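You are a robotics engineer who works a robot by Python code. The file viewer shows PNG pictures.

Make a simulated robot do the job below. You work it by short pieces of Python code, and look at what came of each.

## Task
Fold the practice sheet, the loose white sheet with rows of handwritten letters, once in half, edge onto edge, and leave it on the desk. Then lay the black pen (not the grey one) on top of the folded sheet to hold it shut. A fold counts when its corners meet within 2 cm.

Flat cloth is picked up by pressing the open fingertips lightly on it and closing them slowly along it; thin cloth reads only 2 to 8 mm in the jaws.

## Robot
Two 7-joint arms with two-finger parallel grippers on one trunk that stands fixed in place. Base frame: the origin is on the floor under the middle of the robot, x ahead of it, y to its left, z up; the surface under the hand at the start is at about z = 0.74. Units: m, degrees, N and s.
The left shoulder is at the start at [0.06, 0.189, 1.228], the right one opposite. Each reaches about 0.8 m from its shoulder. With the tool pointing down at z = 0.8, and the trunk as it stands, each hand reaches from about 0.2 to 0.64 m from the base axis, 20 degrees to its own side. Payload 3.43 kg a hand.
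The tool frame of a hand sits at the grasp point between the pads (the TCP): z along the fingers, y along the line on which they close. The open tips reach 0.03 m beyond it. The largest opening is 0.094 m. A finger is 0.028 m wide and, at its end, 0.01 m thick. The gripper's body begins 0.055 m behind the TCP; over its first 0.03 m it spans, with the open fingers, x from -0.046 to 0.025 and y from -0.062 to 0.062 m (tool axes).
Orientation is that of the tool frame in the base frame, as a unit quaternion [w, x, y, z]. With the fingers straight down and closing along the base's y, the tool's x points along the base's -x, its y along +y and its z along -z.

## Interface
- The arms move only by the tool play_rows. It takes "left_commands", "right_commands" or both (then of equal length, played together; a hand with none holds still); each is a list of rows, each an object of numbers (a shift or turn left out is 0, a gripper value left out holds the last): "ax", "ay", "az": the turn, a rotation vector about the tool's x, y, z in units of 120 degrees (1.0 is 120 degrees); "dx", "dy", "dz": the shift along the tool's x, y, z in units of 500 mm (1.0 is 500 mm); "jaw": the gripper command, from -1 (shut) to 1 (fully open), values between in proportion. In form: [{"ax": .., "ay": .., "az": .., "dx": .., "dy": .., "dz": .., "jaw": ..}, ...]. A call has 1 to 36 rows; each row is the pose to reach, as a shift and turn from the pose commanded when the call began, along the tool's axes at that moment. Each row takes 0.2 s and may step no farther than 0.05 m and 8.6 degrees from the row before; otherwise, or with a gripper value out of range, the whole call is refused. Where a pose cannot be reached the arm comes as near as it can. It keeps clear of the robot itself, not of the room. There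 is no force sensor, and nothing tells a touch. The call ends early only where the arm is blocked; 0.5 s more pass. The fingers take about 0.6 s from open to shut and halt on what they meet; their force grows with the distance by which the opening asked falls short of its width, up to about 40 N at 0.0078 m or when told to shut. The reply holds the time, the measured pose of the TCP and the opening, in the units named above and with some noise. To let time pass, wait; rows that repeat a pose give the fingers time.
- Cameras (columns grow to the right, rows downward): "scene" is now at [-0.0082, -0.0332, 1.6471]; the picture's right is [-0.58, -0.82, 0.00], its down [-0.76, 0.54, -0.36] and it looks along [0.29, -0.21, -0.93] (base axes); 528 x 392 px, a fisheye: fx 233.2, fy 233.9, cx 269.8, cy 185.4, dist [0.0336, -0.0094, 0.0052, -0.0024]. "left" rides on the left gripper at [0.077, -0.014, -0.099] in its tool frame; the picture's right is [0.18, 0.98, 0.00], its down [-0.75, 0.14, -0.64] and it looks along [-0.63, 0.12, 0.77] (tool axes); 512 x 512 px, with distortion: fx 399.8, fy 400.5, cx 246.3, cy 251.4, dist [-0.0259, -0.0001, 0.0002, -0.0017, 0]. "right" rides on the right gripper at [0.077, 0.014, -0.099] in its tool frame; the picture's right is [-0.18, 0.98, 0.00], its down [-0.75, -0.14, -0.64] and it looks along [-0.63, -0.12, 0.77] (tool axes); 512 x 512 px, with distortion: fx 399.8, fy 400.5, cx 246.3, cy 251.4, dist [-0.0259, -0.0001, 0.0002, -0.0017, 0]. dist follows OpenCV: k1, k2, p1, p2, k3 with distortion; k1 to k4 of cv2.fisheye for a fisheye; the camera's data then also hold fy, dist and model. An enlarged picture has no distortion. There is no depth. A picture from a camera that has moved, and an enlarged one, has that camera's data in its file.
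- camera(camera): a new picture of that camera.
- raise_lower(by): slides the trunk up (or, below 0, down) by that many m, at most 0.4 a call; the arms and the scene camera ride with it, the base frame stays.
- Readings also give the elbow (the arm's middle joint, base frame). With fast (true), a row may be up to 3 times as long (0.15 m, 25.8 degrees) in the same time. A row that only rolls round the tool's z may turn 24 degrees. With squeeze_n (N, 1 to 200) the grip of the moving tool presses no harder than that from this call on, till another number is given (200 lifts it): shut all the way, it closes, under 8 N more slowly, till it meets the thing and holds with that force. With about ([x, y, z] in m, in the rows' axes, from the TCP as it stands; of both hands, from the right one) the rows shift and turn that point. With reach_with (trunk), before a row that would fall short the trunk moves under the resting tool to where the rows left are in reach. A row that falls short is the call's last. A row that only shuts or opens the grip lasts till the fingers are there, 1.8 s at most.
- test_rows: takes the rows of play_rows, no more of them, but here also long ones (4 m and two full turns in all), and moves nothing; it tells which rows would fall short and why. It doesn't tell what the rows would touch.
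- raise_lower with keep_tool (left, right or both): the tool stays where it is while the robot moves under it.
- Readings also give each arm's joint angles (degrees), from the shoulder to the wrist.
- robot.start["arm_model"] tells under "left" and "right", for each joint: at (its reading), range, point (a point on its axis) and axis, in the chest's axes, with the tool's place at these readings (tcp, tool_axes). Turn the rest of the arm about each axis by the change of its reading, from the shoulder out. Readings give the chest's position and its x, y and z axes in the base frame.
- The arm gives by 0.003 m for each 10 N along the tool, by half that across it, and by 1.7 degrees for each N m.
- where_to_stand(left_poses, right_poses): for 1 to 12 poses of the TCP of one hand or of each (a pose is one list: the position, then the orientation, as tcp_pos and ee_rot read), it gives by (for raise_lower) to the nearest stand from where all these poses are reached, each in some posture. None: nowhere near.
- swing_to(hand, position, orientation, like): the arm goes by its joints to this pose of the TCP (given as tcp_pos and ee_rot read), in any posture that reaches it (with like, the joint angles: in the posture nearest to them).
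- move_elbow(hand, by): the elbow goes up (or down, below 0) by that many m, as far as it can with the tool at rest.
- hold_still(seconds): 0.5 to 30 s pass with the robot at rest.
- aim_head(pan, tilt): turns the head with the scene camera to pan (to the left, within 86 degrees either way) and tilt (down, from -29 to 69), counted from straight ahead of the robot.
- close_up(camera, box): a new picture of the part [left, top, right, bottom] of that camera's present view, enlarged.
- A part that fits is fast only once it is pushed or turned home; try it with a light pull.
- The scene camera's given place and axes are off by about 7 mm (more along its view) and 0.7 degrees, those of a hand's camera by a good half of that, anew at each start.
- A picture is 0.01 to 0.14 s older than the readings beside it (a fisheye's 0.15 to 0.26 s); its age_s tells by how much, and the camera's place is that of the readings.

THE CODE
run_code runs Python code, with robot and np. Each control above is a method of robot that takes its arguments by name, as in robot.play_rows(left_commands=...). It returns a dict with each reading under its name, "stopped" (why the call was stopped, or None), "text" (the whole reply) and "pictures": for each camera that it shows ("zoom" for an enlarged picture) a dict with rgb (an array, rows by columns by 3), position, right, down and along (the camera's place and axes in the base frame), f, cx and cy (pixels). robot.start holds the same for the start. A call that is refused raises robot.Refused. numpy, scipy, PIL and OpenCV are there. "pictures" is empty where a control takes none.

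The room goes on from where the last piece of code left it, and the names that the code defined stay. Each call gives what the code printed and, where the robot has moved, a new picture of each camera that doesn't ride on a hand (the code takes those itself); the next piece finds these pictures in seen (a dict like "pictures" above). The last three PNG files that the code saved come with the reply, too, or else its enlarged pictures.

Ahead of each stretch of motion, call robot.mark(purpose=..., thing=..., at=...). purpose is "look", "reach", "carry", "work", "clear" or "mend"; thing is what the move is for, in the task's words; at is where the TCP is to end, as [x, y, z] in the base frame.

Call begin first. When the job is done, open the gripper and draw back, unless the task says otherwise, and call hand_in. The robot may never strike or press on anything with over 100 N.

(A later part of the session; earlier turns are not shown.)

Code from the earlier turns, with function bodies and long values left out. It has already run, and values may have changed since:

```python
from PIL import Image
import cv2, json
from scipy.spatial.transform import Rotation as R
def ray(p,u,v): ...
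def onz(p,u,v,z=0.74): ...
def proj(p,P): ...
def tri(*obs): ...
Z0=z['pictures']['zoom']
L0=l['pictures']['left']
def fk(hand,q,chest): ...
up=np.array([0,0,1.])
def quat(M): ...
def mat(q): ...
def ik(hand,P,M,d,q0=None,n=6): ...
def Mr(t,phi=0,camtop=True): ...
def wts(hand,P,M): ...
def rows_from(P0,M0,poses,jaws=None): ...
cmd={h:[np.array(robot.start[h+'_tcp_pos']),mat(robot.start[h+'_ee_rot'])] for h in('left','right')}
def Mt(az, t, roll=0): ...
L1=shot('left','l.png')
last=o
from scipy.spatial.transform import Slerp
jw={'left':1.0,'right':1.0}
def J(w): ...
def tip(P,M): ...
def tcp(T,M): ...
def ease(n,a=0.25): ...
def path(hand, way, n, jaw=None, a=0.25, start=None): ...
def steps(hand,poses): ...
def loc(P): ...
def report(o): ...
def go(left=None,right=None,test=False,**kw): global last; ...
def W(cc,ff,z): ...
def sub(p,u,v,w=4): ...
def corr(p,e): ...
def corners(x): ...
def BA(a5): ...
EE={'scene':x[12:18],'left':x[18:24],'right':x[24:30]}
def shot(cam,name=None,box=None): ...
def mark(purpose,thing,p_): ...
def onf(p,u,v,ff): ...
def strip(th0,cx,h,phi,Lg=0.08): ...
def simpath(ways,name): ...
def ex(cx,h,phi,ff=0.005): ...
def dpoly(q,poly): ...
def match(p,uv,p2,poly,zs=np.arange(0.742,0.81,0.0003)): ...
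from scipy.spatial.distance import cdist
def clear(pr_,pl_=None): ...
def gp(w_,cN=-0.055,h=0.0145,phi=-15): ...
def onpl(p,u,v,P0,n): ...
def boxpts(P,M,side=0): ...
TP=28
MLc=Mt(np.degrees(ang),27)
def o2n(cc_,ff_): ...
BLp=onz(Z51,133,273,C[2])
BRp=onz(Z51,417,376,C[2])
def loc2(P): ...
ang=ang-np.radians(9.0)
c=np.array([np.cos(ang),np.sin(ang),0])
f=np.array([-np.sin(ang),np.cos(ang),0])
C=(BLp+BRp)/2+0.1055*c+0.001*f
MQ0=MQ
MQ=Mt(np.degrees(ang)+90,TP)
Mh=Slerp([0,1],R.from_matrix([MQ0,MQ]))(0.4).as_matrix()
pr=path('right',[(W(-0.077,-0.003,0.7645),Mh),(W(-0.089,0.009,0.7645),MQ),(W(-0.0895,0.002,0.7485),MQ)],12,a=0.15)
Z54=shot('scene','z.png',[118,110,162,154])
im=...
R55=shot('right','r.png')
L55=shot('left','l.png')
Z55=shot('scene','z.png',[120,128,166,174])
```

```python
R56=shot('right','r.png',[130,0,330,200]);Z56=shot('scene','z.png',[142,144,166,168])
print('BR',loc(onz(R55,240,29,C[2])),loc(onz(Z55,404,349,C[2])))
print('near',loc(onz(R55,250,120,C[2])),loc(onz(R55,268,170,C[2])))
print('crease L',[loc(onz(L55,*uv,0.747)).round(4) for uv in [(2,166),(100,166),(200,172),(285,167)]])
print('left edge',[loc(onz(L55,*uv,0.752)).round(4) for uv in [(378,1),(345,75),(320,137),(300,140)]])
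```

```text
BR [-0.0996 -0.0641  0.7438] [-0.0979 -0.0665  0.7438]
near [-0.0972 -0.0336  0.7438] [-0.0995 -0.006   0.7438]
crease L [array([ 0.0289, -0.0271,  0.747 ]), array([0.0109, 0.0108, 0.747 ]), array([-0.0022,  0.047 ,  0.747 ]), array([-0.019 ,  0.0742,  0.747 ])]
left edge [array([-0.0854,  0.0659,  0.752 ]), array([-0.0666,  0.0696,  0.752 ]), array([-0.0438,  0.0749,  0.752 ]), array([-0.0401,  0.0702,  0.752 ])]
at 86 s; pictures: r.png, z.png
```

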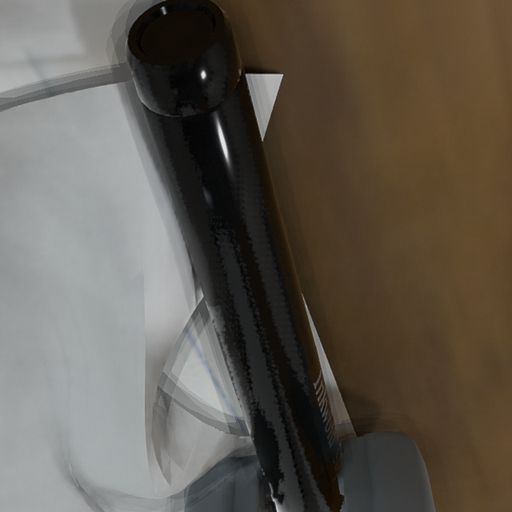

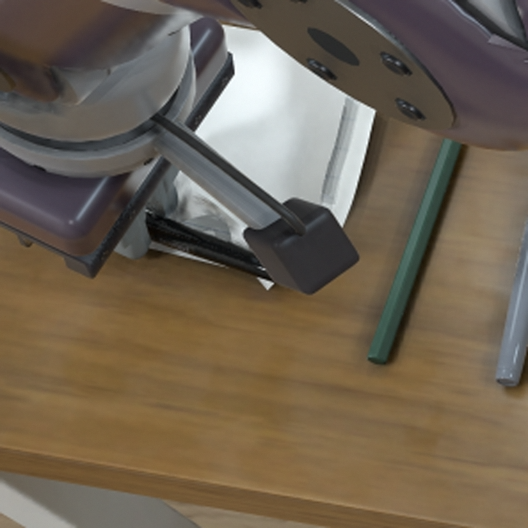

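```python
MQ1=Mt(np.degrees(ang)+90+7,TP)
pr=path('right',[(W(-0.096,-0.008,0.768),MQ),(W(-0.088,-0.05,0.80),MQ),(W(-0.04,-0.062,0.803),MQ1)],12)
def penclear(pr_):
    out=[]
    for P_,M_ in pr_[0]:
        a_=M_@np.array([-np.cos(np.radians(TP)),0,np.sin(np.radians(TP))])
        pts=np.array([tip(P_,M_)+s_*a_-0.0015*up for s_ in np.linspace(-0.076,0.063,25)])
        out.append(round(float(cdist(pts,boxpts(*cmd['left'],-1)).min())-0.0065,3))
    return out
print([loc(tip(*p_)).round(3).tolist() for p_ in pr[0]])
print(clear(pr),penclear(pr));go(right=pr,test=True)
mark('mend','practice sheet',pr)
o=go(right=pr)
R57=shot('right','r.png');L57=shot('left','l.png');Z57=shot('scene','z.png',[122,122,172,172])
```

```text
[[-0.09, 0.001, 0.751], [-0.092, -0.002, 0.757], [-0.095, -0.007, 0.767], [-0.098, -0.016, 0.777], [-0.098, -0.029, 0.788], [-0.094, -0.042, 0.796], [-0.088, -0.05, 0.8], [-0.078, -0.055, 0.801], [-0.065, -0.06, 0.802], [-0.052, -0.062, 0.803], [-0.043, -0.062, 0.803], [-0.04, -0.062, 0.803]]
[0.008, 0.013, 0.021, 0.029, 0.037, 0.044, 0.049, 0.051, 0.053, 0.055, 0.057, 0.057] [0.054, 0.053, 0.05, 0.045, 0.036, 0.03, 0.028, 0.022, 0.012, 0.004, 0.003, 0.004]
right max step (np.float64(0.016565229213990975), np.float64(1.9744171800643535))
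every row is in reach
left tip(c,f,z) [-0.0033  0.0654  0.7472] meas-cmd mm [2.2 1.4 2.7] rot [-0.03 -0.27  0.27] w 0.0038 [-0.9, 77.0, 2.2, 36.9, 26.2, 47.0, -60.7]
right tip(c,f,z) [-0.0409 -0.0634  0.8052] meas-cmd mm [-1.6 -0.   2.2] rot [ 0.03  0.06 -0.1 ] w 0.0095 [-21.9, 41.6, 18.6, 75.3, 27.4, 19.9, -43.5]
stopped None t 89.1 chest [0.0009, 0.0005, 1.0143]
["right joints allow a turn about the tool's z of: [220.0, -130.0]"]
at 89 s; pictures: scene, r.png, l.png, z.png
```

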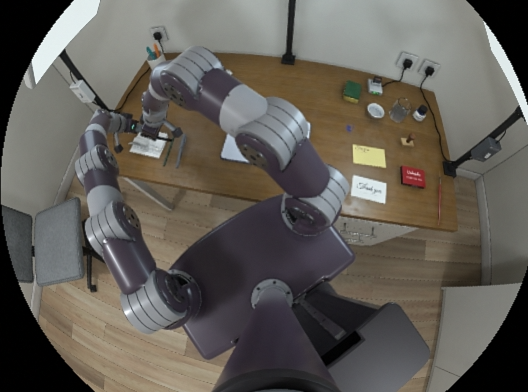

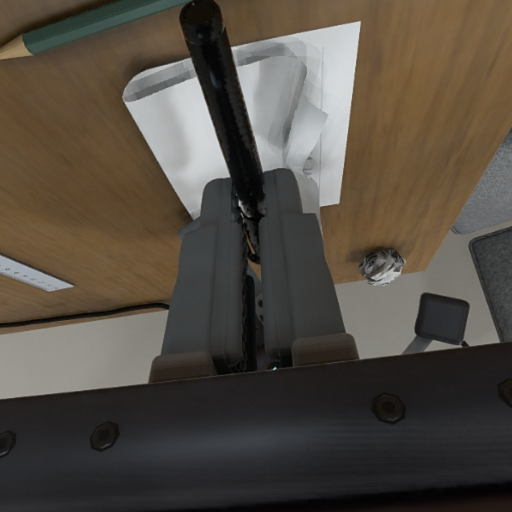

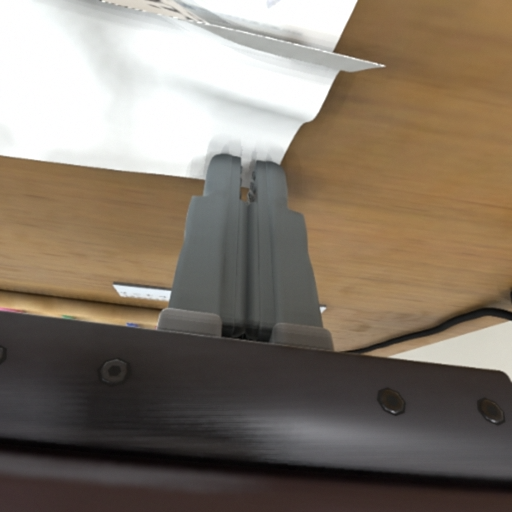

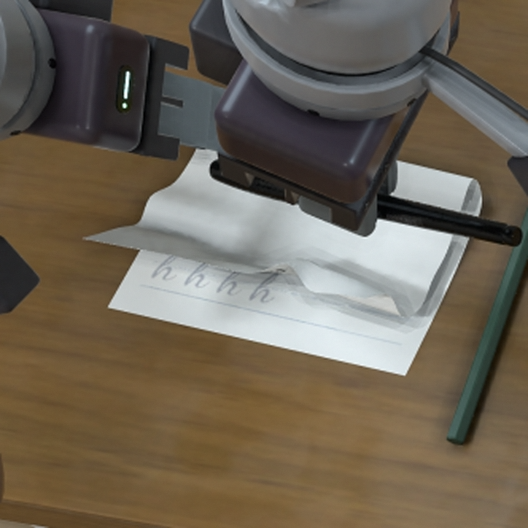

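```python
BLp=onz(Z57,108,306,C[2]);BRp=onz(Z57,406,376,C[2]);print(loc(BLp),loc(BRp),loc(onz(R57,360,22,C[2])),loc(onz(R57,340,204,C[2])))
f2=(BLp-BRp)/np.linalg.norm(BLp-BRp);c2=np.cross(f2,up);print('rot',np.degrees(np.arctan2(f2@c,f2@f)))
P,e=tri((L57,385,66),(Z57,82,239));print('TL',loc2(P),np.round(e,4))
for n,a_,b_ in [('TR',(327,114),(362,305)),('V',(303,94),(392,296)),('valley',(305,62),(415,316))]:
    P,e=tri((R57,*a_),(Z57,*b_));print(n,loc2(P),np.round(e,4))
for uv in [(82,239),(115,230),(140,222),(148,198),(180,175),(197,150)]:
    print(uv,loc2(onpl(Z57,*uv,BLp,f2)))
R58=shot('right','r.png',[200,20,380,200]);Z58=shot('scene','z.png',[134,130,152,148]);Z59=shot('scene','z2.png',[140,140,168,168])
```

```text
[-0.1066  0.0611  0.7438] [-0.0899 -0.0863  0.7438] [-0.0897 -0.0838  0.7438] [-0.1074  0.0648  0.7438]
rot -6.458357819916997
TL [0.0171 0.149  0.7746] [0.0008 0.0008]
TR [0.0175 0.0148 0.7735] [0.0017 0.0017]
V [0.0264 0.0066 0.7694] [0.0013 0.0013]
valley [0.024  0.0004 0.7591] [0.0018 0.0018]
(82, 239) [0.0165 0.1483 0.7744]
(115, 230) [0.0299 0.1483 0.7616]
(140, 222) [0.0409 0.1483 0.7519]
(148, 198) [0.0524 0.1483 0.7548]
(180, 175) [0.0719 0.1483 0.7457]
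(197, 150) [0.0874 0.1483 0.7444]
at 89 s; pictures: r.png, z.png, z2.png
```

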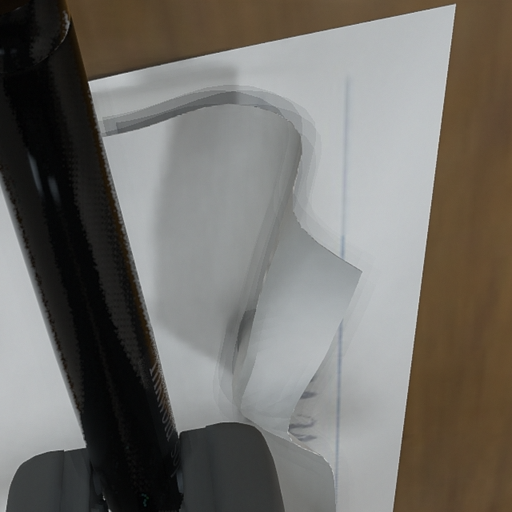

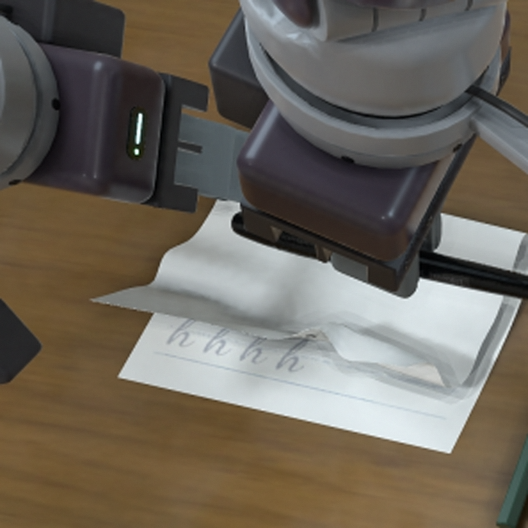

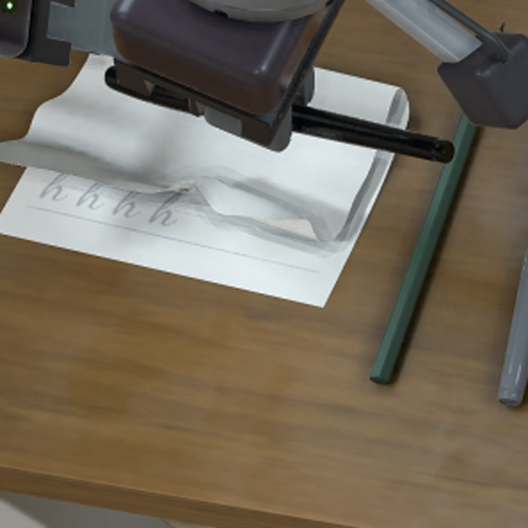

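```python
ang=np.arctan2(c2[1],c2[0]);c=c2.copy();f=f2.copy();c[2]=0;f[2]=0
C=(BLp+BRp)/2+0.105*c+0.0015*f;C[2]=0.7438
print(loc(tip(*cmd['right'])),loc(tip(*cmd['left'])))
def MY(psi): return Mt(np.degrees(ang)+90+psi,TP)
a1=path('right',[(W(-0.048,-0.04,0.782),MY(0)),(W(-0.05,0.001,0.768),MY(0)),(W(-0.052,0.003,0.7535),MY(0))],10)
a2=path('right',[(W(-0.07,0.005,0.7532),MY(-4)),(W(-0.086,0.008,0.7528),MY(-8))],10,start=a1[0][-1],a=0.15)
pr=(a1[0]+a2[0],[None]*20)
print([loc(tip(*p_)).round(3).tolist() for p_ in a1[0]])
print(clear(pr),penclear(pr));go(right=pr,test=True)
```

```text
[-0.0527 -0.0571  0.803 ] [-0.0024  0.0626  0.7445]
[[-0.052, -0.056, 0.801], [-0.051, -0.052, 0.795], [-0.049, -0.045, 0.786], [-0.048, -0.037, 0.78], [-0.047, -0.024, 0.777], [-0.048, -0.011, 0.774], [-0.049, -0.001, 0.771], [-0.051, 0.002, 0.764], [-0.052, 0.003, 0.756], [-0.052, 0.003, 0.754]]
[0.056, 0.053, 0.049, 0.044, 0.033, 0.022, 0.015, 0.012, 0.01, 0.01, 0.01, 0.01, 0.009, 0.01, 0.01, 0.01, 0.01, 0.01, 0.011, 0.011] [0.006, 0.012, 0.021, 0.014, 0.007, 0.007, 0.01, 0.015, 0.019, 0.02, 0.021, 0.024, 0.026, 0.029, 0.032, 0.034, 0.037, 0.039, 0.042, 0.043]
right max step (np.float64(0.013588382081949407), np.float64(0.9749319897204555))
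every row is in reach
at 89 s; pictures: scene
```

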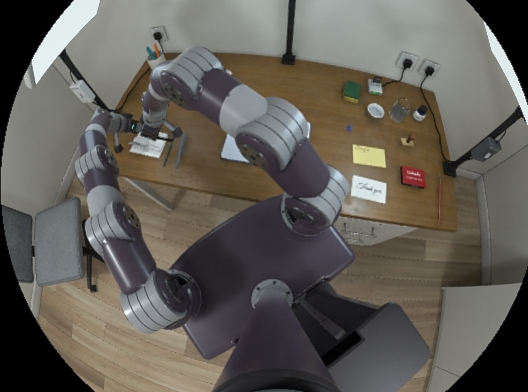

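```python
a1=path('right',[(W(-0.052,-0.042,0.782),MY(0)),(W(-0.053,0.001,0.766),MY(0)),(W(-0.054,0.003,0.7535),MY(0))],10)
a2=path('right',[(W(-0.07,0.005,0.7532),MY(-4)),(W(-0.086,0.008,0.7528),MY(-8))],10,start=a1[0][-1],a=0.15)
pr=(a1[0]+a2[0],[None]*20)
print(min(clear(pr)),penclear(pr))
mark('mend','practice sheet',pr)
o=go(right=pr)
R60=shot('right','r.png');L60=shot('left','l.png');Z60=shot('scene','z.png',[120,128,166,174])
```

```text
0.01 [0.006, 0.012, 0.02, 0.017, 0.011, 0.012, 0.013, 0.017, 0.021, 0.022, 0.023, 0.025, 0.028, 0.03, 0.032, 0.035, 0.037, 0.04, 0.042, 0.043]
left tip(c,f,z) [-0.0021  0.0653  0.7472] meas-cmd mm [2.2 1.5 2.7] rot [ 0.08 -0.08  0.14] w 0.0041 [-0.9, 77.0, 2.2, 36.9, 26.2, 47.0, -60.7]
right tip(c,f,z) [-0.0853  0.0064  0.7538] meas-cmd mm [-0.7 -1.5  1. ] rot [-0.14 -0.05  0.29] w 0.0095 [-29.3, 60.0, 10.4, 60.7, 4.6, 20.8, -7.8]
stopped None t 93.5 chest [0.0009, 0.0006, 1.0143]
["right joints allow a turn about the tool's z of: [130.0, -160.0]"]
at 94 s; pictures: scene, r.png, l.png, z.png
```

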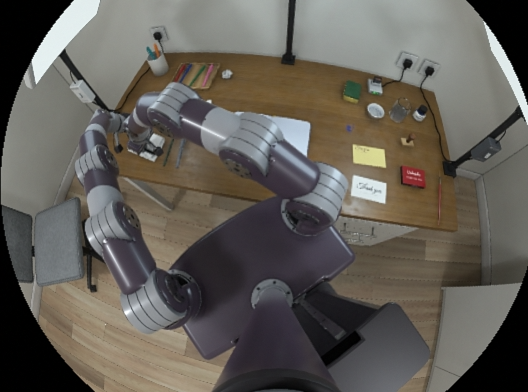

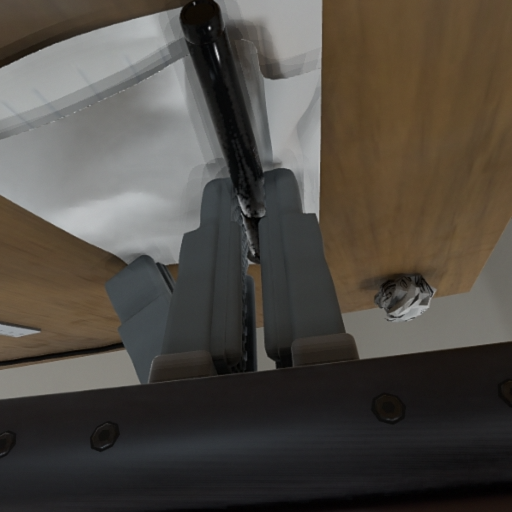

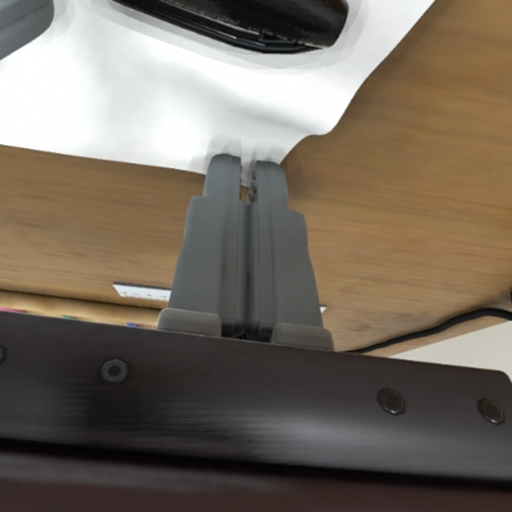

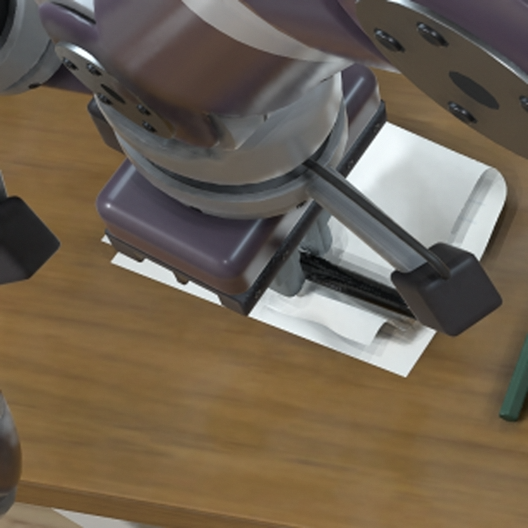

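```python
BLp=onz(Z60,110,262,C[2]);BRp=onz(Z60,407,378,C[2]);print(loc(BLp),loc(BRp),np.linalg.norm(BLp-BRp))
f2=(BLp-BRp)/np.linalg.norm(BLp-BRp);c2=np.cross(f2,up);print('rot',np.degrees(np.arctan2(f2@c,f2@f)))
print('near by R',loc2(onz(R60,322,2,C[2])),loc2(onz(R60,320,200,C[2])))
T=tip(np.array(last['right_tcp_pos']),mat(last['right_ee_rot']));print('tip',loc2(T))
R61=shot('right','r.png',[190,0,370,180]);Z61=shot('scene','z.png',[138,148,160,170])
for n,a_,b_ in [('TR',(320,68),(368,345)),('V',(266,78),(386,321))]:
    P,e=tri((R60,*a_),(Z60,*b_));print(n,loc2(P),np.round(e,4))
```

```text
[-0.1028  0.0852  0.7438] [-0.1229 -0.0622  0.7438] 0.14877201622190256
rot 7.73979055826033
near by R [-0.0009  0.0091  0.7438] [-0.0009  0.1036  0.7438]
tip [0.0279 0.0731 0.7538]
TR [0.0024 0.0097 0.7623] [0.0006 0.0006]
V [0.014  0.0073 0.7647] [0.0006 0.0006]
at 94 s; pictures: r.png, z.png
```

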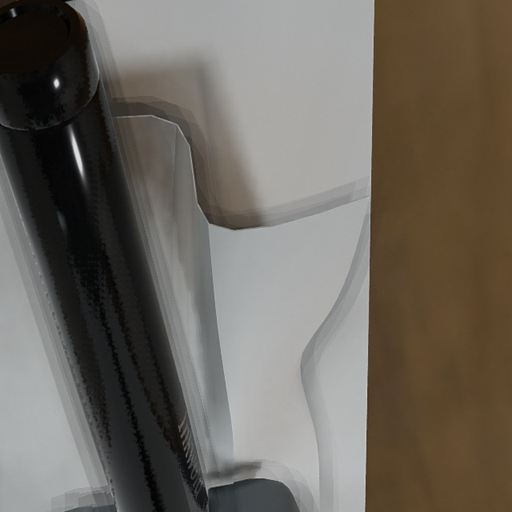

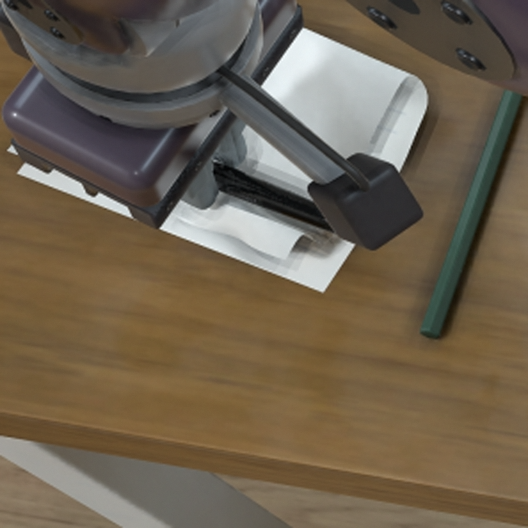

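```python
pr=path('right',[(W(-0.096,0.011,0.752),MY(-9.5)),(W(-0.0995,0.012,0.7485),MY(-10))],7,a=0.15)
print(clear(pr));go(right=pr,test=True)
mark('carry','black pen',pr)
o=go(right=pr)
R62=shot('right','r.png');L62=shot('left','l.png');Z62=shot('scene','z.png',[120,128,166,174])
```

```text
[0.011, 0.01, 0.011, 0.011, 0.009, 0.007, 0.007]
right max step (np.float64(0.0029339408566163823), np.float64(0.37353073307039436))
every row is in reach
left tip(c,f,z) [-0.0022  0.065   0.7472] meas-cmd mm [1.9 1.4 2.7] rot [ 0.08 -0.08  0.14] w 0.0041 [-0.9, 77.1, 2.2, 36.9, 26.2, 47.0, -60.7]
right tip(c,f,z) [-0.1021  0.0102  0.7511] meas-cmd mm [-3.1  0.7  2.6] rot [-0.16 -0.06  0.45] w 0.0095 [-31.4, 60.8, 10.2, 60.2, -1.0, 20.7, 0.9]
stopped None t 95.2 chest [0.0006, 0.0006, 1.0144]
["right joints allow a turn about the tool's z of: [140.0, -160.0]"]
at 95 s; pictures: scene, r.png, l.png, z.png
```

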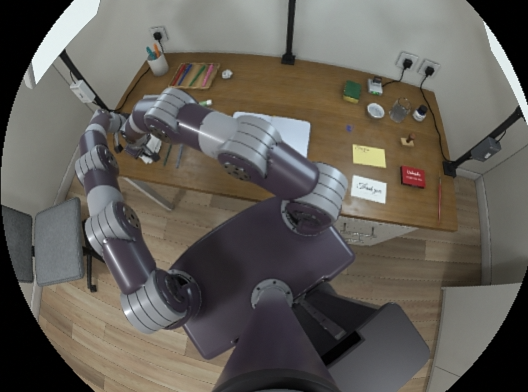

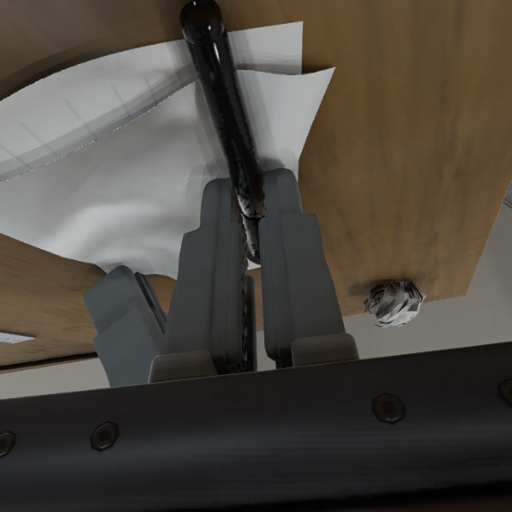

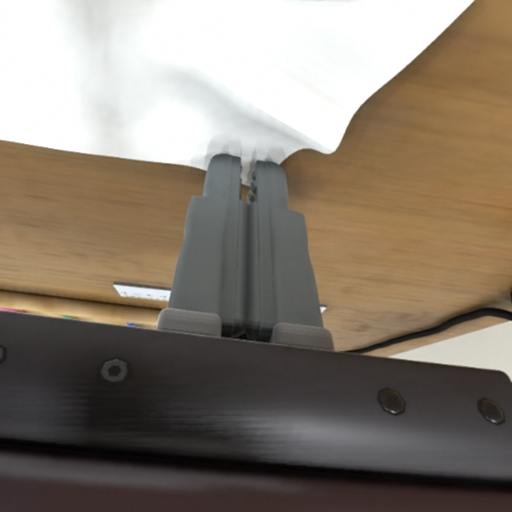

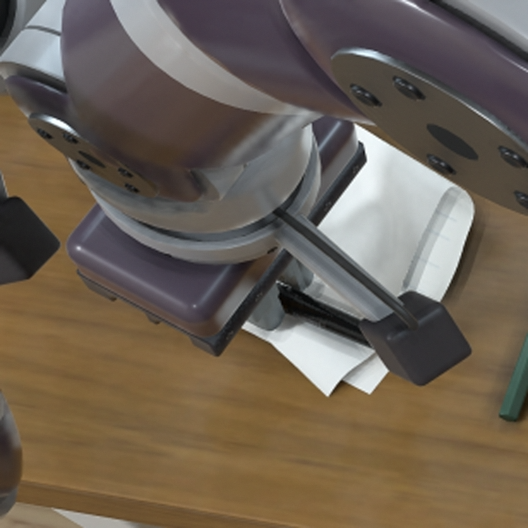

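```python
BR_,e=tri((R62,303,21),(Z62,371,394));print('BR',loc(BR_),np.round(e,4),loc(onz(R62,303,21,C[2])))
TR_,e=tri((R62,336,67),(Z62,328,396));print('TR',loc(TR_),np.round(e,4),np.linalg.norm(TR_-BR_))
print('near',loc(onz(R62,301,73,C[2])),loc(onz(R62,299,170,C[2])))
print('base right edge',[loc(onz(R62,*uv,C[2])).round(4) for uv in[(240,30),(180,41),(120,53)]])
print('flap right edge',[loc(onz(R62,*uv,0.746)).round(4) for uv in[(300,74),(240,70),(195,82)]])
print('left edge',[loc(onz(L62,*uv,0.752)).round(4) for uv in [(474,1),(410,62),(358,108),(333,153),(305,149)]])
R63=shot('right','r.png',[170,0,370,200]);Z63=shot('scene','z.png',[135,135,168,168])
```

```text
BR [-0.1342 -0.0526  0.7468] [0.0006 0.0006] [-0.134  -0.0494  0.7438]
TR [-0.1395 -0.0363  0.747 ] [0.0003 0.0003] 0.017101187484995343
near [-0.1303 -0.0344  0.7438] [-0.12    0.0108  0.7438]
base right edge [array([-0.1196, -0.0528,  0.7438]), array([-0.1054, -0.0556,  0.7438]), array([-0.0906, -0.0583,  0.7438])]
flap right edge [array([-0.1301, -0.0363,  0.746 ]), array([-0.1161, -0.0437,  0.746 ]), array([-0.104 , -0.0447,  0.746 ])]
left edge [array([-0.0886,  0.0938,  0.752 ]), array([-0.0722,  0.0901,  0.752 ]), array([-0.0553,  0.0854,  0.752 ]), array([-0.0355,  0.0867,  0.752 ]), array([-0.0347,  0.0779,  0.752 ])]
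at 95 s; pictures: r.png, z.png
```

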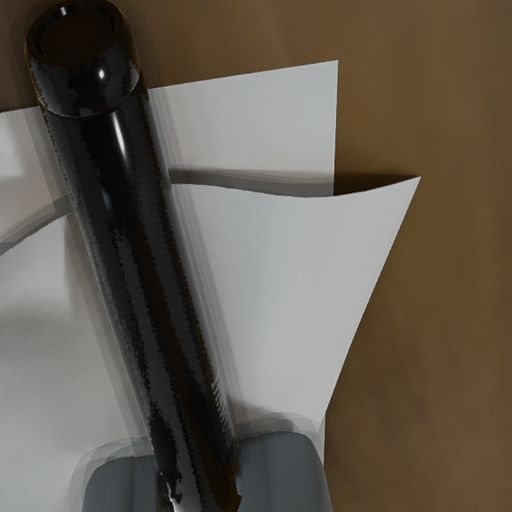

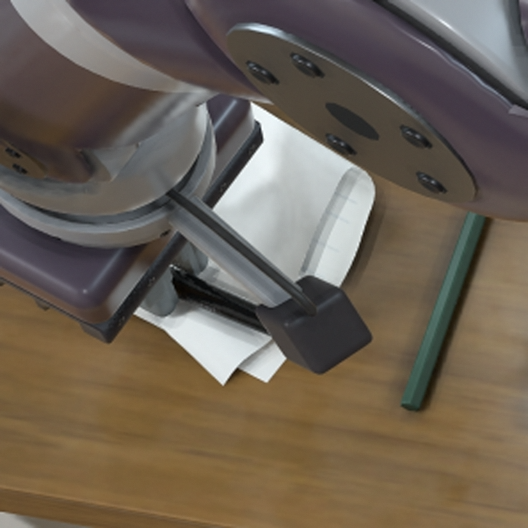

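```python
MLh=Mt(np.degrees(ang)-8,22)
pl=path('left',[(W(-0.004,0.072,0.772),MLc),(W(-0.05,0.11,0.80),MLc),(W(-0.125,0.125,0.805),MLh)],12)
pl=(pl[0],[J(w_) for w_ in [0.004,0.004,0.004,0.004,0.01,0.025,0.045,0.065,0.085,0.094,0.094,0.094]])
print([round(float(cdist(boxpts(*p_,-1),boxpts(*cmd['right'],1)).min()),3) for p_ in pl[0]])
go(left=pl,test=True)
mark('clear','practice sheet',pl)
o=go(left=pl)
R64=shot('right','r.png');L64=shot('left','l.png');Z64=shot('scene','z.png',[120,122,172,174])
```

```text
[0.009, 0.008, 0.015, 0.022, 0.032, 0.044, 0.053, 0.059, 0.063, 0.068, 0.07, 0.071]
left max step (np.float64(0.021284321376068303), np.float64(2.902724932325251))
left hand would fall short: row 7, 8, 9, 10, 11, 12 (row 7: joint 6 at its end (1 is at the shoulder); short by 0.012 m and 1.0 degrees; another posture of the arm reaches the last pose; with reach_with the robot looks for a place from which the rows are in reach)
left tip(c,f,z) [-0.0514  0.1075  0.7987] meas-cmd mm [ 32.  -66.6  -7.3] rot [-3.77 -2.75 10.14] w 0.045 [5.5, 74.2, -1.0, 36.9, 25.5, 55.7, -64.3]
right tip(c,f,z) [-0.1013  0.0111  0.7501] meas-cmd mm [-1.8  0.7  1.6] rot [-0.19  0.05  0.46] w 0.0095 [-31.4, 60.7, 10.3, 60.3, -0.9, 20.6, 0.9]
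stopped None t 97.3 chest [0.0014, 0.0008, 1.0143]
['left hand out of reach, approached as far as the arm can: row 7 (row 7: joint 6 at its end (1 is at the shoulder); short by 0.009 m and 1.0 degrees)', "left joints allow a turn about the tool's z of: [100.0, -230.0]"]
at 97 s; pictures: scene, r.png, l.png, z.png
```

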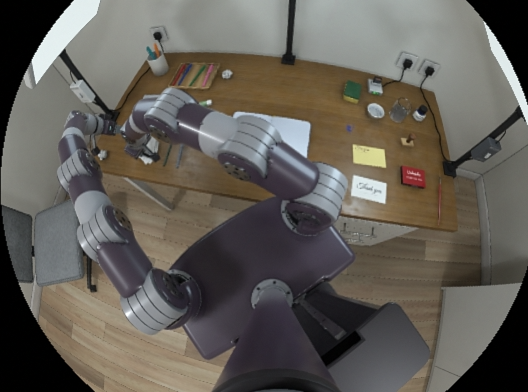

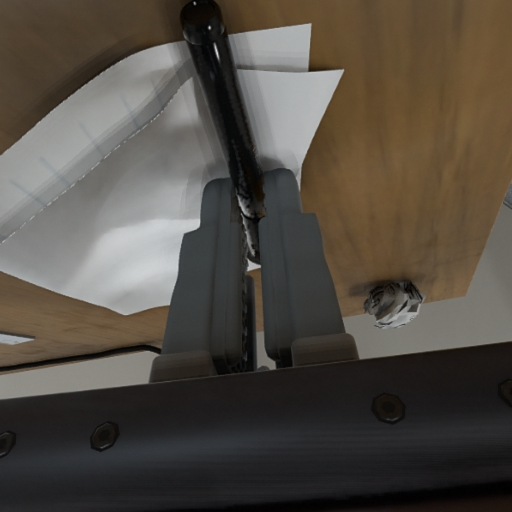

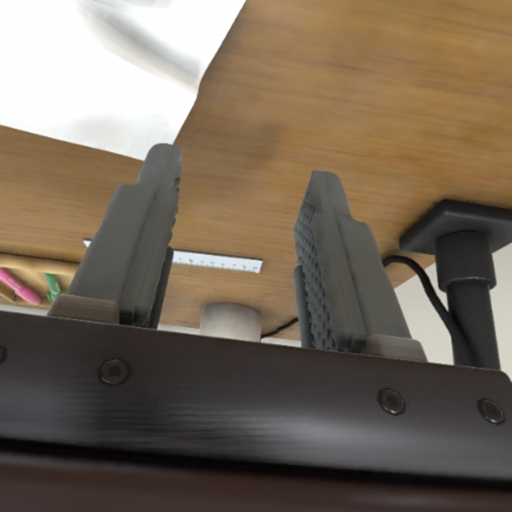

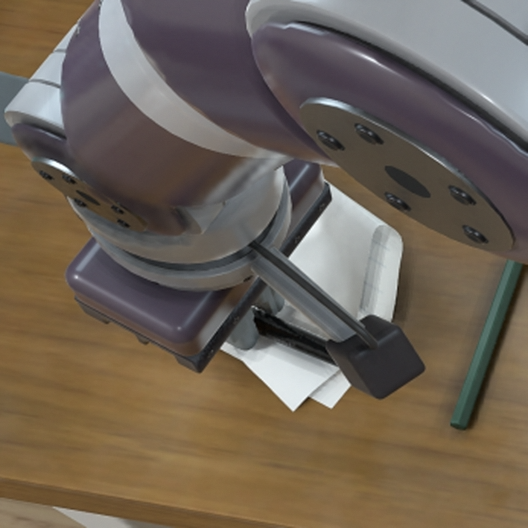

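```python
cmd['left']=[np.array(last['left_tcp_pos']),mat(last['left_ee_rot'])];jw['left']=J(0.045)
MLh=Mt(np.degrees(ang)+5,28)
pl=path('left',[(W(-0.125,0.115,0.805),MLh)],7,jaw=1)
print([round(float(cdist(boxpts(*p_,-1),boxpts(*cmd['right'],1)).min()),3) for p_ in pl[0]])
t=robot.test_rows(left_commands=rows_from(*cmd['left'],*pl))['text'];print(t)
if 'every row' in t:
    mark('clear','practice sheet',pl)
    o=go(left=pl)
L65=shot('left','l.png');R65=shot('right','r.png');Z65=shot('scene','z.png',[130,128,170,168])
```

```text
[0.045, 0.045, 0.044, 0.043, 0.047, 0.051, 0.053]
every row is in reach
left tip(c,f,z) [-0.1256  0.1175  0.8047] meas-cmd mm [ 1.5  2.1 -0.3] rot [ 0.18 -0.08 -0.48] w 0.0941 [12.5, 57.6, 9.5, 55.2, 32.6, 46.2, -77.6]
right tip(c,f,z) [-0.1013  0.0112  0.75  ] meas-cmd mm [-1.8  0.8  1.5] rot [-0.19  0.05  0.46] w 0.0095 [-31.4, 60.8, 10.3, 60.3, -0.8, 20.6, 0.8]
stopped None t 99.0 chest [0.0024, 0.0008, 1.0147]
["left joints allow a turn about the tool's z of: [90.0, -250.0]"]
at 99 s; pictures: scene, l.png, r.png, z.png
```

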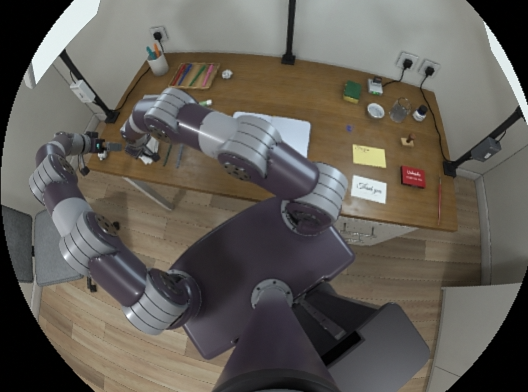

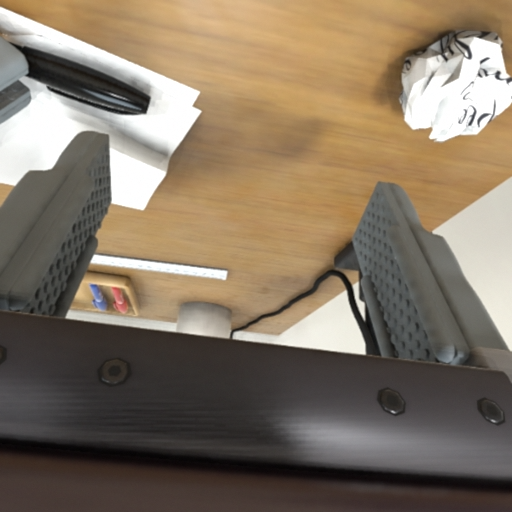

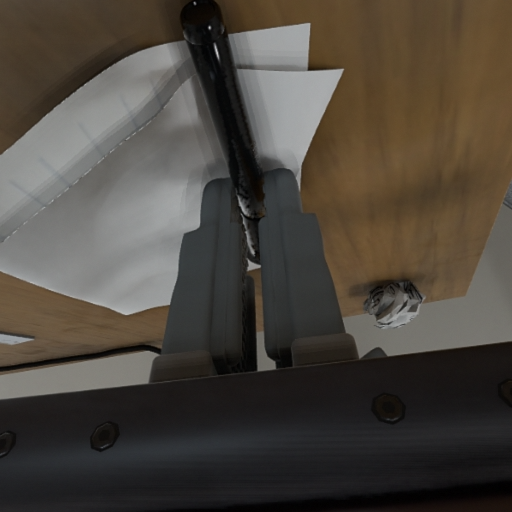

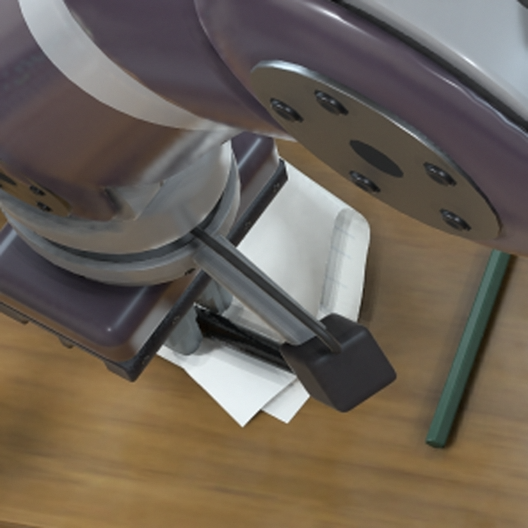

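```python
BLp=onz(L65,200,92,C[2]);BRp=onz(R65,311,24,C[2])
f2=(BLp-BRp)/np.linalg.norm(BLp-BRp);c2=np.cross(f2,up);print('rot',np.degrees(np.arctan2(f2@c,f2@f)),np.linalg.norm(BLp-BRp))
for z_ in(0.744,0.748,0.752): print('TL',loc2(onz(L65,201,111,z_)))
P,e=tri((R65,343,69),(Z65,243,427));print('TR',loc2(P),np.round(e,4))
P,e=tri((R65,311,24),(Z65,287,424));print('BR',loc2(P),np.round(e,4))
P,e=tri((L65,143,210),(R65,127,315));print('crease left end',loc2(P),np.round(e,4))
for uv in [(170,158),(166,173),(143,210)]: print(uv,loc2(onpl(L65,*uv,BLp,f2)))
for uv in [(357,211),(370,228),(340,212),(330,290)]: print(uv,loc2(onpl(Z65,*uv,BRp+0.003*f2,f2)))
for uv in [(2,243),(80,180),(160,112),(2,153),(80,90),(130,55)]: print(uv,loc2(onpl(R65,*uv,BRp+0.003*f2,f2)))
print('cap end',loc2(onz(L65,149,104,0.749)))
L66=shot('left','l.png',[0,0,230,230])
```

```text
rot 13.271455331341535 0.14747822392407817
TL [0.012  0.1527 0.744 ]
TL [0.0075 0.1515 0.748 ]
TL [0.003  0.1503 0.752 ]
TR [-0.0086  0.0121  0.7459] [0.0005 0.0005]
BR [ 0.0004 -0.0023  0.7458] [0.0005 0.0005]
crease left end [0.0996 0.1477 0.7663] [0.0013 0.0013]
(170, 158) [0.0417 0.1475 0.7575]
(166, 173) [0.0449 0.1475 0.7657]
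(143, 210) [0.0984 0.1475 0.7655]
(357, 211) [0.081  0.003  0.7831]
(370, 228) [0.0804 0.003  0.7718]
(340, 212) [0.0757 0.003  0.7896]
(330, 290) [0.0516 0.003  0.7671]
(2, 243) [0.07   0.003  0.7895]
(80, 180) [0.0543 0.003  0.7767]
(160, 112) [0.0368 0.003  0.7611]
(2, 153) [0.0739 0.003  0.7664]
(80, 90) [0.0566 0.003  0.7508]
(130, 55) [0.0445 0.003  0.7416]
cap end [0.0158 0.1271 0.749 ]
at 99 s; pictures: l.png
```

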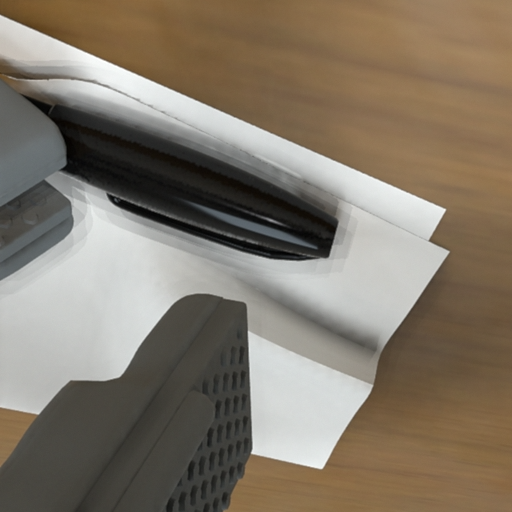

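```python
P_,M_=cmd['right']
pr=([(P_+dz_*up,M_) for dz_ in(0.001,0.002,0.004,0.0065,0.0065,0.0065)],[J(0.012),J(0.016),J(0.018),J(0.018),J(0.018),J(0.018)])
mark('clear','black pen',pr)
o=go(right=pr)
R67=shot('right','r.png');L67=shot('left','l.png',[0,0,230,230]);Z67=shot('scene','z.png',[130,128,170,168])
```

```text
left tip(c,f,z) [-0.1254  0.1175  0.8047] meas-cmd mm [ 1.7  1.9 -0.3] rot [ 0.22  0.02 -0.49] w 0.0941 [12.5, 57.6, 9.5, 55.2, 32.6, 46.3, -77.5]
right tip(c,f,z) [-0.1002  0.0107  0.7564] meas-cmd mm [-1.5 -0.4  1.4] rot [-0.08 -0.15  0.23] w 0.0186 [-31.3, 59.6, 10.4, 61.0, -0.3, 20.8, 0.3]
stopped None t 101.8 chest [0.0026, 0.0009, 1.0147]
["right joints allow a turn about the tool's z of: [170.0, -170.0]"]
at 102 s; pictures: scene, r.png, l.png, z.png
```

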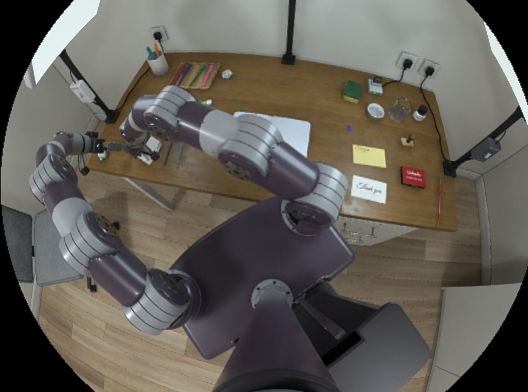

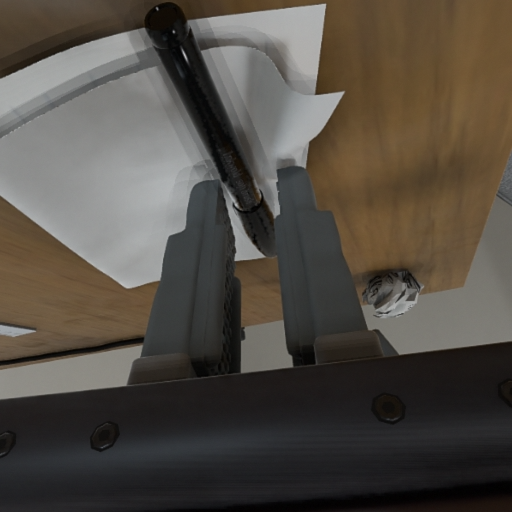

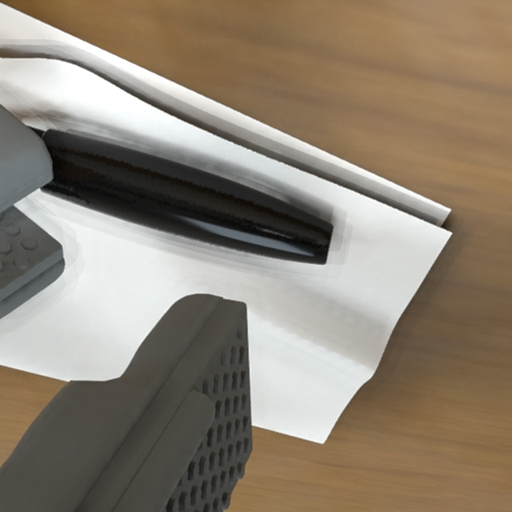

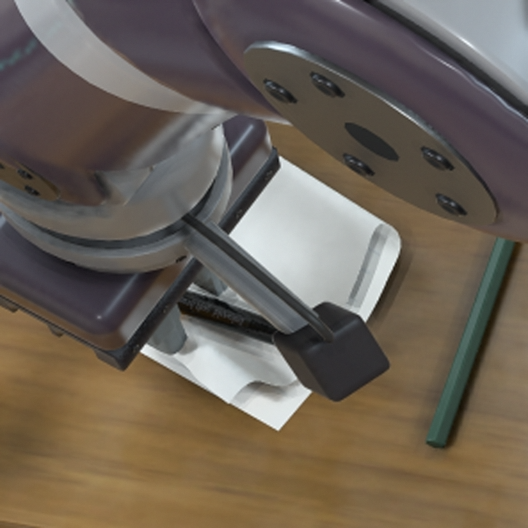

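```python
BLp=onz(L67,451,209,C[2]);BRp=onz(R67,326,4,C[2])
f2=(BLp-BRp)/np.linalg.norm(BLp-BRp);c2=np.cross(f2,up);print('rot',np.degrees(np.arctan2(f2@c,f2@f)),np.linalg.norm(BLp-BRp),BLp,BRp)
P,e=tri((R67,345,92),(Z67,228,402));print('TR',loc2(P),np.round(e,4),np.linalg.norm(P-BRp))
P,e=tri((R67,326,4),(Z67,278,431));print('BR',loc2(P),np.round(e,4))
P,e=tri((R67,305,95),(Z67,250,383));print('V',loc2(P),np.round(e,4))
P,e=tri((L67,323,443),(R67,130,288));print('crease left end',loc2(P),np.round(e,4))
for z_ in(0.744,0.748,0.752): print('TL',loc2(onz(L67,452,233,z_)))
for uv in [(388,224),(401,240),(378,226),(350,300)]: print(uv,loc2(onpl(Z67,*uv,BRp+0.003*f2,f2)))
for uv in [(2,137),(80,90),(150,66),(200,47),(240,42),(270,60),(290,88),(305,95)]: print(uv,loc2(onpl(R67,*uv,BRp+0.005*f2,f2)))
print('pen rear',loc2(onz(R67,165,22,0.752)),'cap',loc2(onz(L67,330,245,0.75)))
L0c=corr(L0,EE['left']);L1c=corr(L1,EE['left']);Z0c=corr(Z0,EE['scene'])
print('desk edge',[onz(L0c,*uv,0.742).round(4) for uv in [(85,0),(200,152),(333,305)]],[onz(Z0c,*uv,0.742).round(4) for uv in [(130,412),(460,470)]])
```

```text
rot 14.852395820339543 0.14788918666347278 [0.6698 0.2001 0.7438] [0.537  0.135  0.7438]
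TR [-0.0014  0.0065  0.7658] [0.0003 0.0003] 0.022966477162277923
BR [ 0.001  -0.003   0.7472] [0.0004 0.0004]
V [0.0087 0.0018 0.7694] [0.0001 0.0001]
crease left end [0.0981 0.1485 0.7581] [0.0006 0.0006]
TL [0.0065 0.1509 0.744 ]
TL [0.0022 0.1497 0.748 ]
TL [-0.0021  0.1484  0.752 ]
(388, 224) [0.091  0.003  0.7679]
(401, 240) [0.0908 0.003  0.7565]
(378, 226) [0.0875 0.003  0.7713]
(350, 300) [0.059  0.003  0.7563]
(2, 137) [0.0791 0.005  0.7679]
(80, 90) [0.0613 0.005  0.7565]
(150, 66) [0.0441 0.005  0.7515]
(200, 47) [0.0315 0.005  0.7471]
(240, 42) [0.0214 0.005  0.7471]
(270, 60) [0.0147 0.005  0.7543]
(290, 88) [0.0111 0.005  0.7638]
(305, 95) [0.008  0.005  0.7664]
pen rear [ 0.0373 -0.0065  0.752 ] cap [0.0195 0.127  0.75  ]
desk edge [array([0.4706, 0.1459, 0.742 ]), array([0.5659, 0.2336, 0.742 ]), array([0.7245, 0.403 , 0.742 ])] [array([0.5899, 0.2633, 0.742 ]), array([ 0.2678, -0.0594,  0.742 ])]
at 102 s; pictures: none, as the robot has not moved
```

```python
e0=np.array([0.4706,0.1459,0]);e1=np.array([0.7245,0.403,0]);ev=(e1-e0)/np.linalg.norm(e1-e0);nv=np.cross(ev,up);d0=e0@nv
def D(n_,e_,z_): return (d0+n_)*nv+e_*ev+z_*up
def dl(P): return np.array([P@nv-d0,P@ev,P[2]])
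EAZ=np.degrees(np.arctan2(ev[1],ev[0]));print(EAZ,dl(BRp),dl(BLp))
P_,M_=cmd['right']
Pd=P_-0.0045*up
grip=[(P_-0.003*up,M_),(Pd,M_),(Pd,M_),(Pd,M_)]
T_=tip(Pd,M_)
MW=Mt(EAZ-8,TP)
a2=path('right',[(T_+0.03*up+0.008*c2-0.004*f2,M_),(D(0.085,0.42,0.81),M_),(D(0.075,0.29,0.805),MW)],14,start=(Pd,M_))
go(right=(grip+a2[0],[None]*18),test=True)
robot.mark(purpose='mend',thing='black pen',at=[round(float(v),4) for v in a2[0][-1][0]])
o=go(right=(grip,[None,J(0.016),-1,-1]),squeeze_n=20)
if o['right_gripper_width']>0.007:
    o=go(right=a2)
R68=shot('right','r.png');L68=shot('left','l.png');Z68=shot('scene','z.png',[120,125,172,177])
```

```text
45.35879471197892 [0.0549 0.4734 0.7438] [0.1037 0.613  0.7438]
right max step (np.float64(0.031264396702843145), np.float64(1.2526896477149827))
every row is in reach
left tip(c,f,z) [-0.1253  0.1174  0.8047] meas-cmd mm [ 1.7  1.8 -0.3] rot [ 0.22  0.02 -0.49] w 0.0941 [12.5, 57.6, 9.5, 55.1, 32.6, 46.3, -77.5]
right tip(c,f,z) [-0.1012  0.0098  0.7515] meas-cmd mm [-2.7 -0.2  1. ] rot [-0.07  0.11  0.35] w 0.0094 [-31.3, 60.6, 10.2, 60.3, -0.3, 21.0, 0.3]
stopped None t 103.5 chest [0.0027, 0.0009, 1.0147]
["right joints allow a turn about the tool's z of: [170.0, -170.0]"]
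left tip(c,f,z) [-0.1267  0.1157  0.805 ] meas-cmd mm [-0.5  1.7  0. ] rot [ 0.22  0.02 -0.49] w 0.0941 [12.5, 57.1, 11.2, 53.5, 32.3, 46.7, -77.1]
right tip(c,f,z) [-0.1053 -0.2299  0.8071] meas-cmd mm [-0.9 -2.4  2.1] rot [0.15 0.07 0.07] w 0.0095 [-22.1, -14.2, 72.8, 87.9, 49.1, 9.4, -62.2]
stopped None t 106.7 chest [0.0021, 0.0004, 1.0147]
["right joints allow a turn about the tool's z of: [330.0, -120.0]"]
at 107 s; pictures: scene, r.png, l.png, z.png
```

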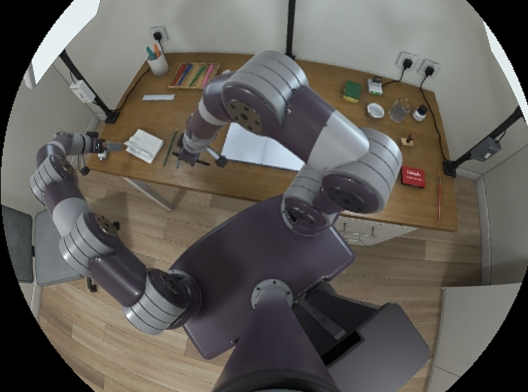

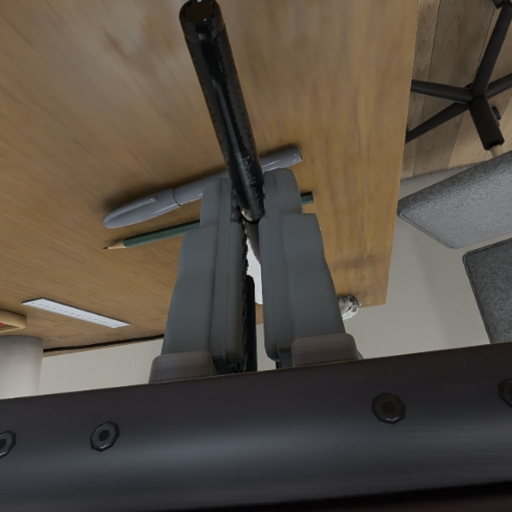

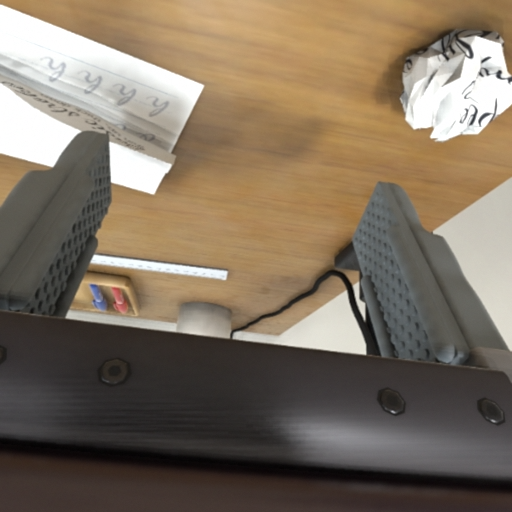

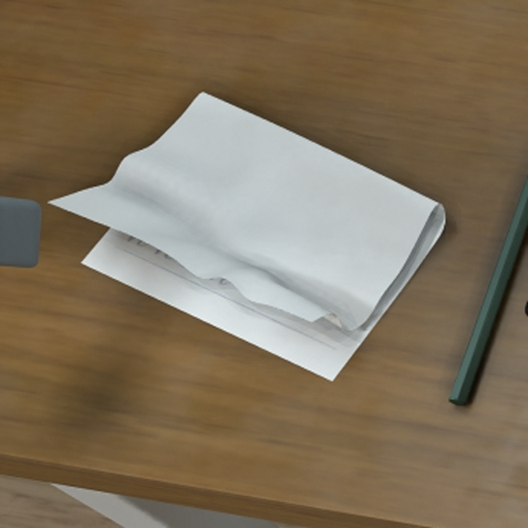

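```python
BLp=(onz(Z68,81,264,C[2])+onz(L68,204,86,C[2]))/2;BRp=onz(Z68,333,381,C[2]);print(onz(Z68,81,264,C[2]),onz(L68,204,86,C[2]),BRp)
f2=(BLp-BRp)/np.linalg.norm(BLp-BRp);c2=np.cross(f2,up);print('az',np.degrees(np.arctan2(f2[1],f2[0])),np.linalg.norm(BLp-BRp),dl(BLp),dl(BRp))
P,e=tri((L68,172,165),(Z68,47,202));print('TL',loc2(P),np.round(e,4))
P,e=tri((L68,154,194),(Z68,202,92));print('crease L',loc2(P),np.round(e,4))
for uv in [(47,202),(80,192),(110,180),(124,156),(160,140),(202,92)]: print(uv,loc2(onpl(Z68,*uv,BLp,f2)))
for uv in [(313,322),(333,315),(343,327),(355,330),(375,305),(405,260),(437,205),(446,215)]: print(uv,loc2(onpl(Z68,*uv,BRp+0.002*f2,f2)))
print('desk edge by R',[dl(onz(R68,*uv,0.742)).round(4) for uv in [(419,2),(405,140),(386,302)]])
print('desk edge by scene',[dl(onz(Z68,*uv,0.742)).round(4) for uv in [(2,458),(250,497),(420,522)]])
Z69=shot('scene','z.png',[138,146,160,168]);L69=shot('left','l.png',[0,0,220,220]);R69=shot('right','r.png',[330,100,450,320])
```

```text
[0.6665 0.2011 0.7438] [0.6675 0.2029 0.7438] [0.539  0.1273 0.7438]
az 30.26589800486424 0.1482035991154931 [0.1003 0.6124 0.7438] [0.0617 0.4693 0.7438]
TL [0.012  0.143  0.7836] [0.0001 0.0001]
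crease L [0.1016 0.1492 0.7518] [0. 0.]
(47, 202) [0.0131 0.1482 0.7786]
(80, 192) [0.0262 0.1482 0.7688]
(110, 180) [0.0396 0.1482 0.7605]
(124, 156) [0.0524 0.1482 0.7631]
(160, 140) [0.0698 0.1482 0.7535]
(202, 92) [0.1013 0.1482 0.7527]
(313, 322) [0.0144 0.002  0.7743]
(333, 315) [0.0228 0.002  0.767 ]
(343, 327) [0.022  0.002  0.7573]
(355, 330) [0.0248 0.002  0.7499]
(375, 305) [0.0397 0.002  0.7492]
(405, 260) [0.0651 0.002  0.7513]
(437, 205) [0.0948 0.002  0.7563]
(446, 215) [0.095  0.002  0.7474]
desk edge by R [array([-0.0021,  0.2816,  0.742 ]), array([-0.0013,  0.3713,  0.742 ]), array([0.0037, 0.7729, 0.742 ])]
desk edge by scene [array([-0.0004,  0.6051,  0.742 ]), array([0.0005, 0.4857, 0.742 ]), array([0.0019, 0.4055, 0.742 ])]
at 107 s; pictures: z.png, l.png, r.png
```

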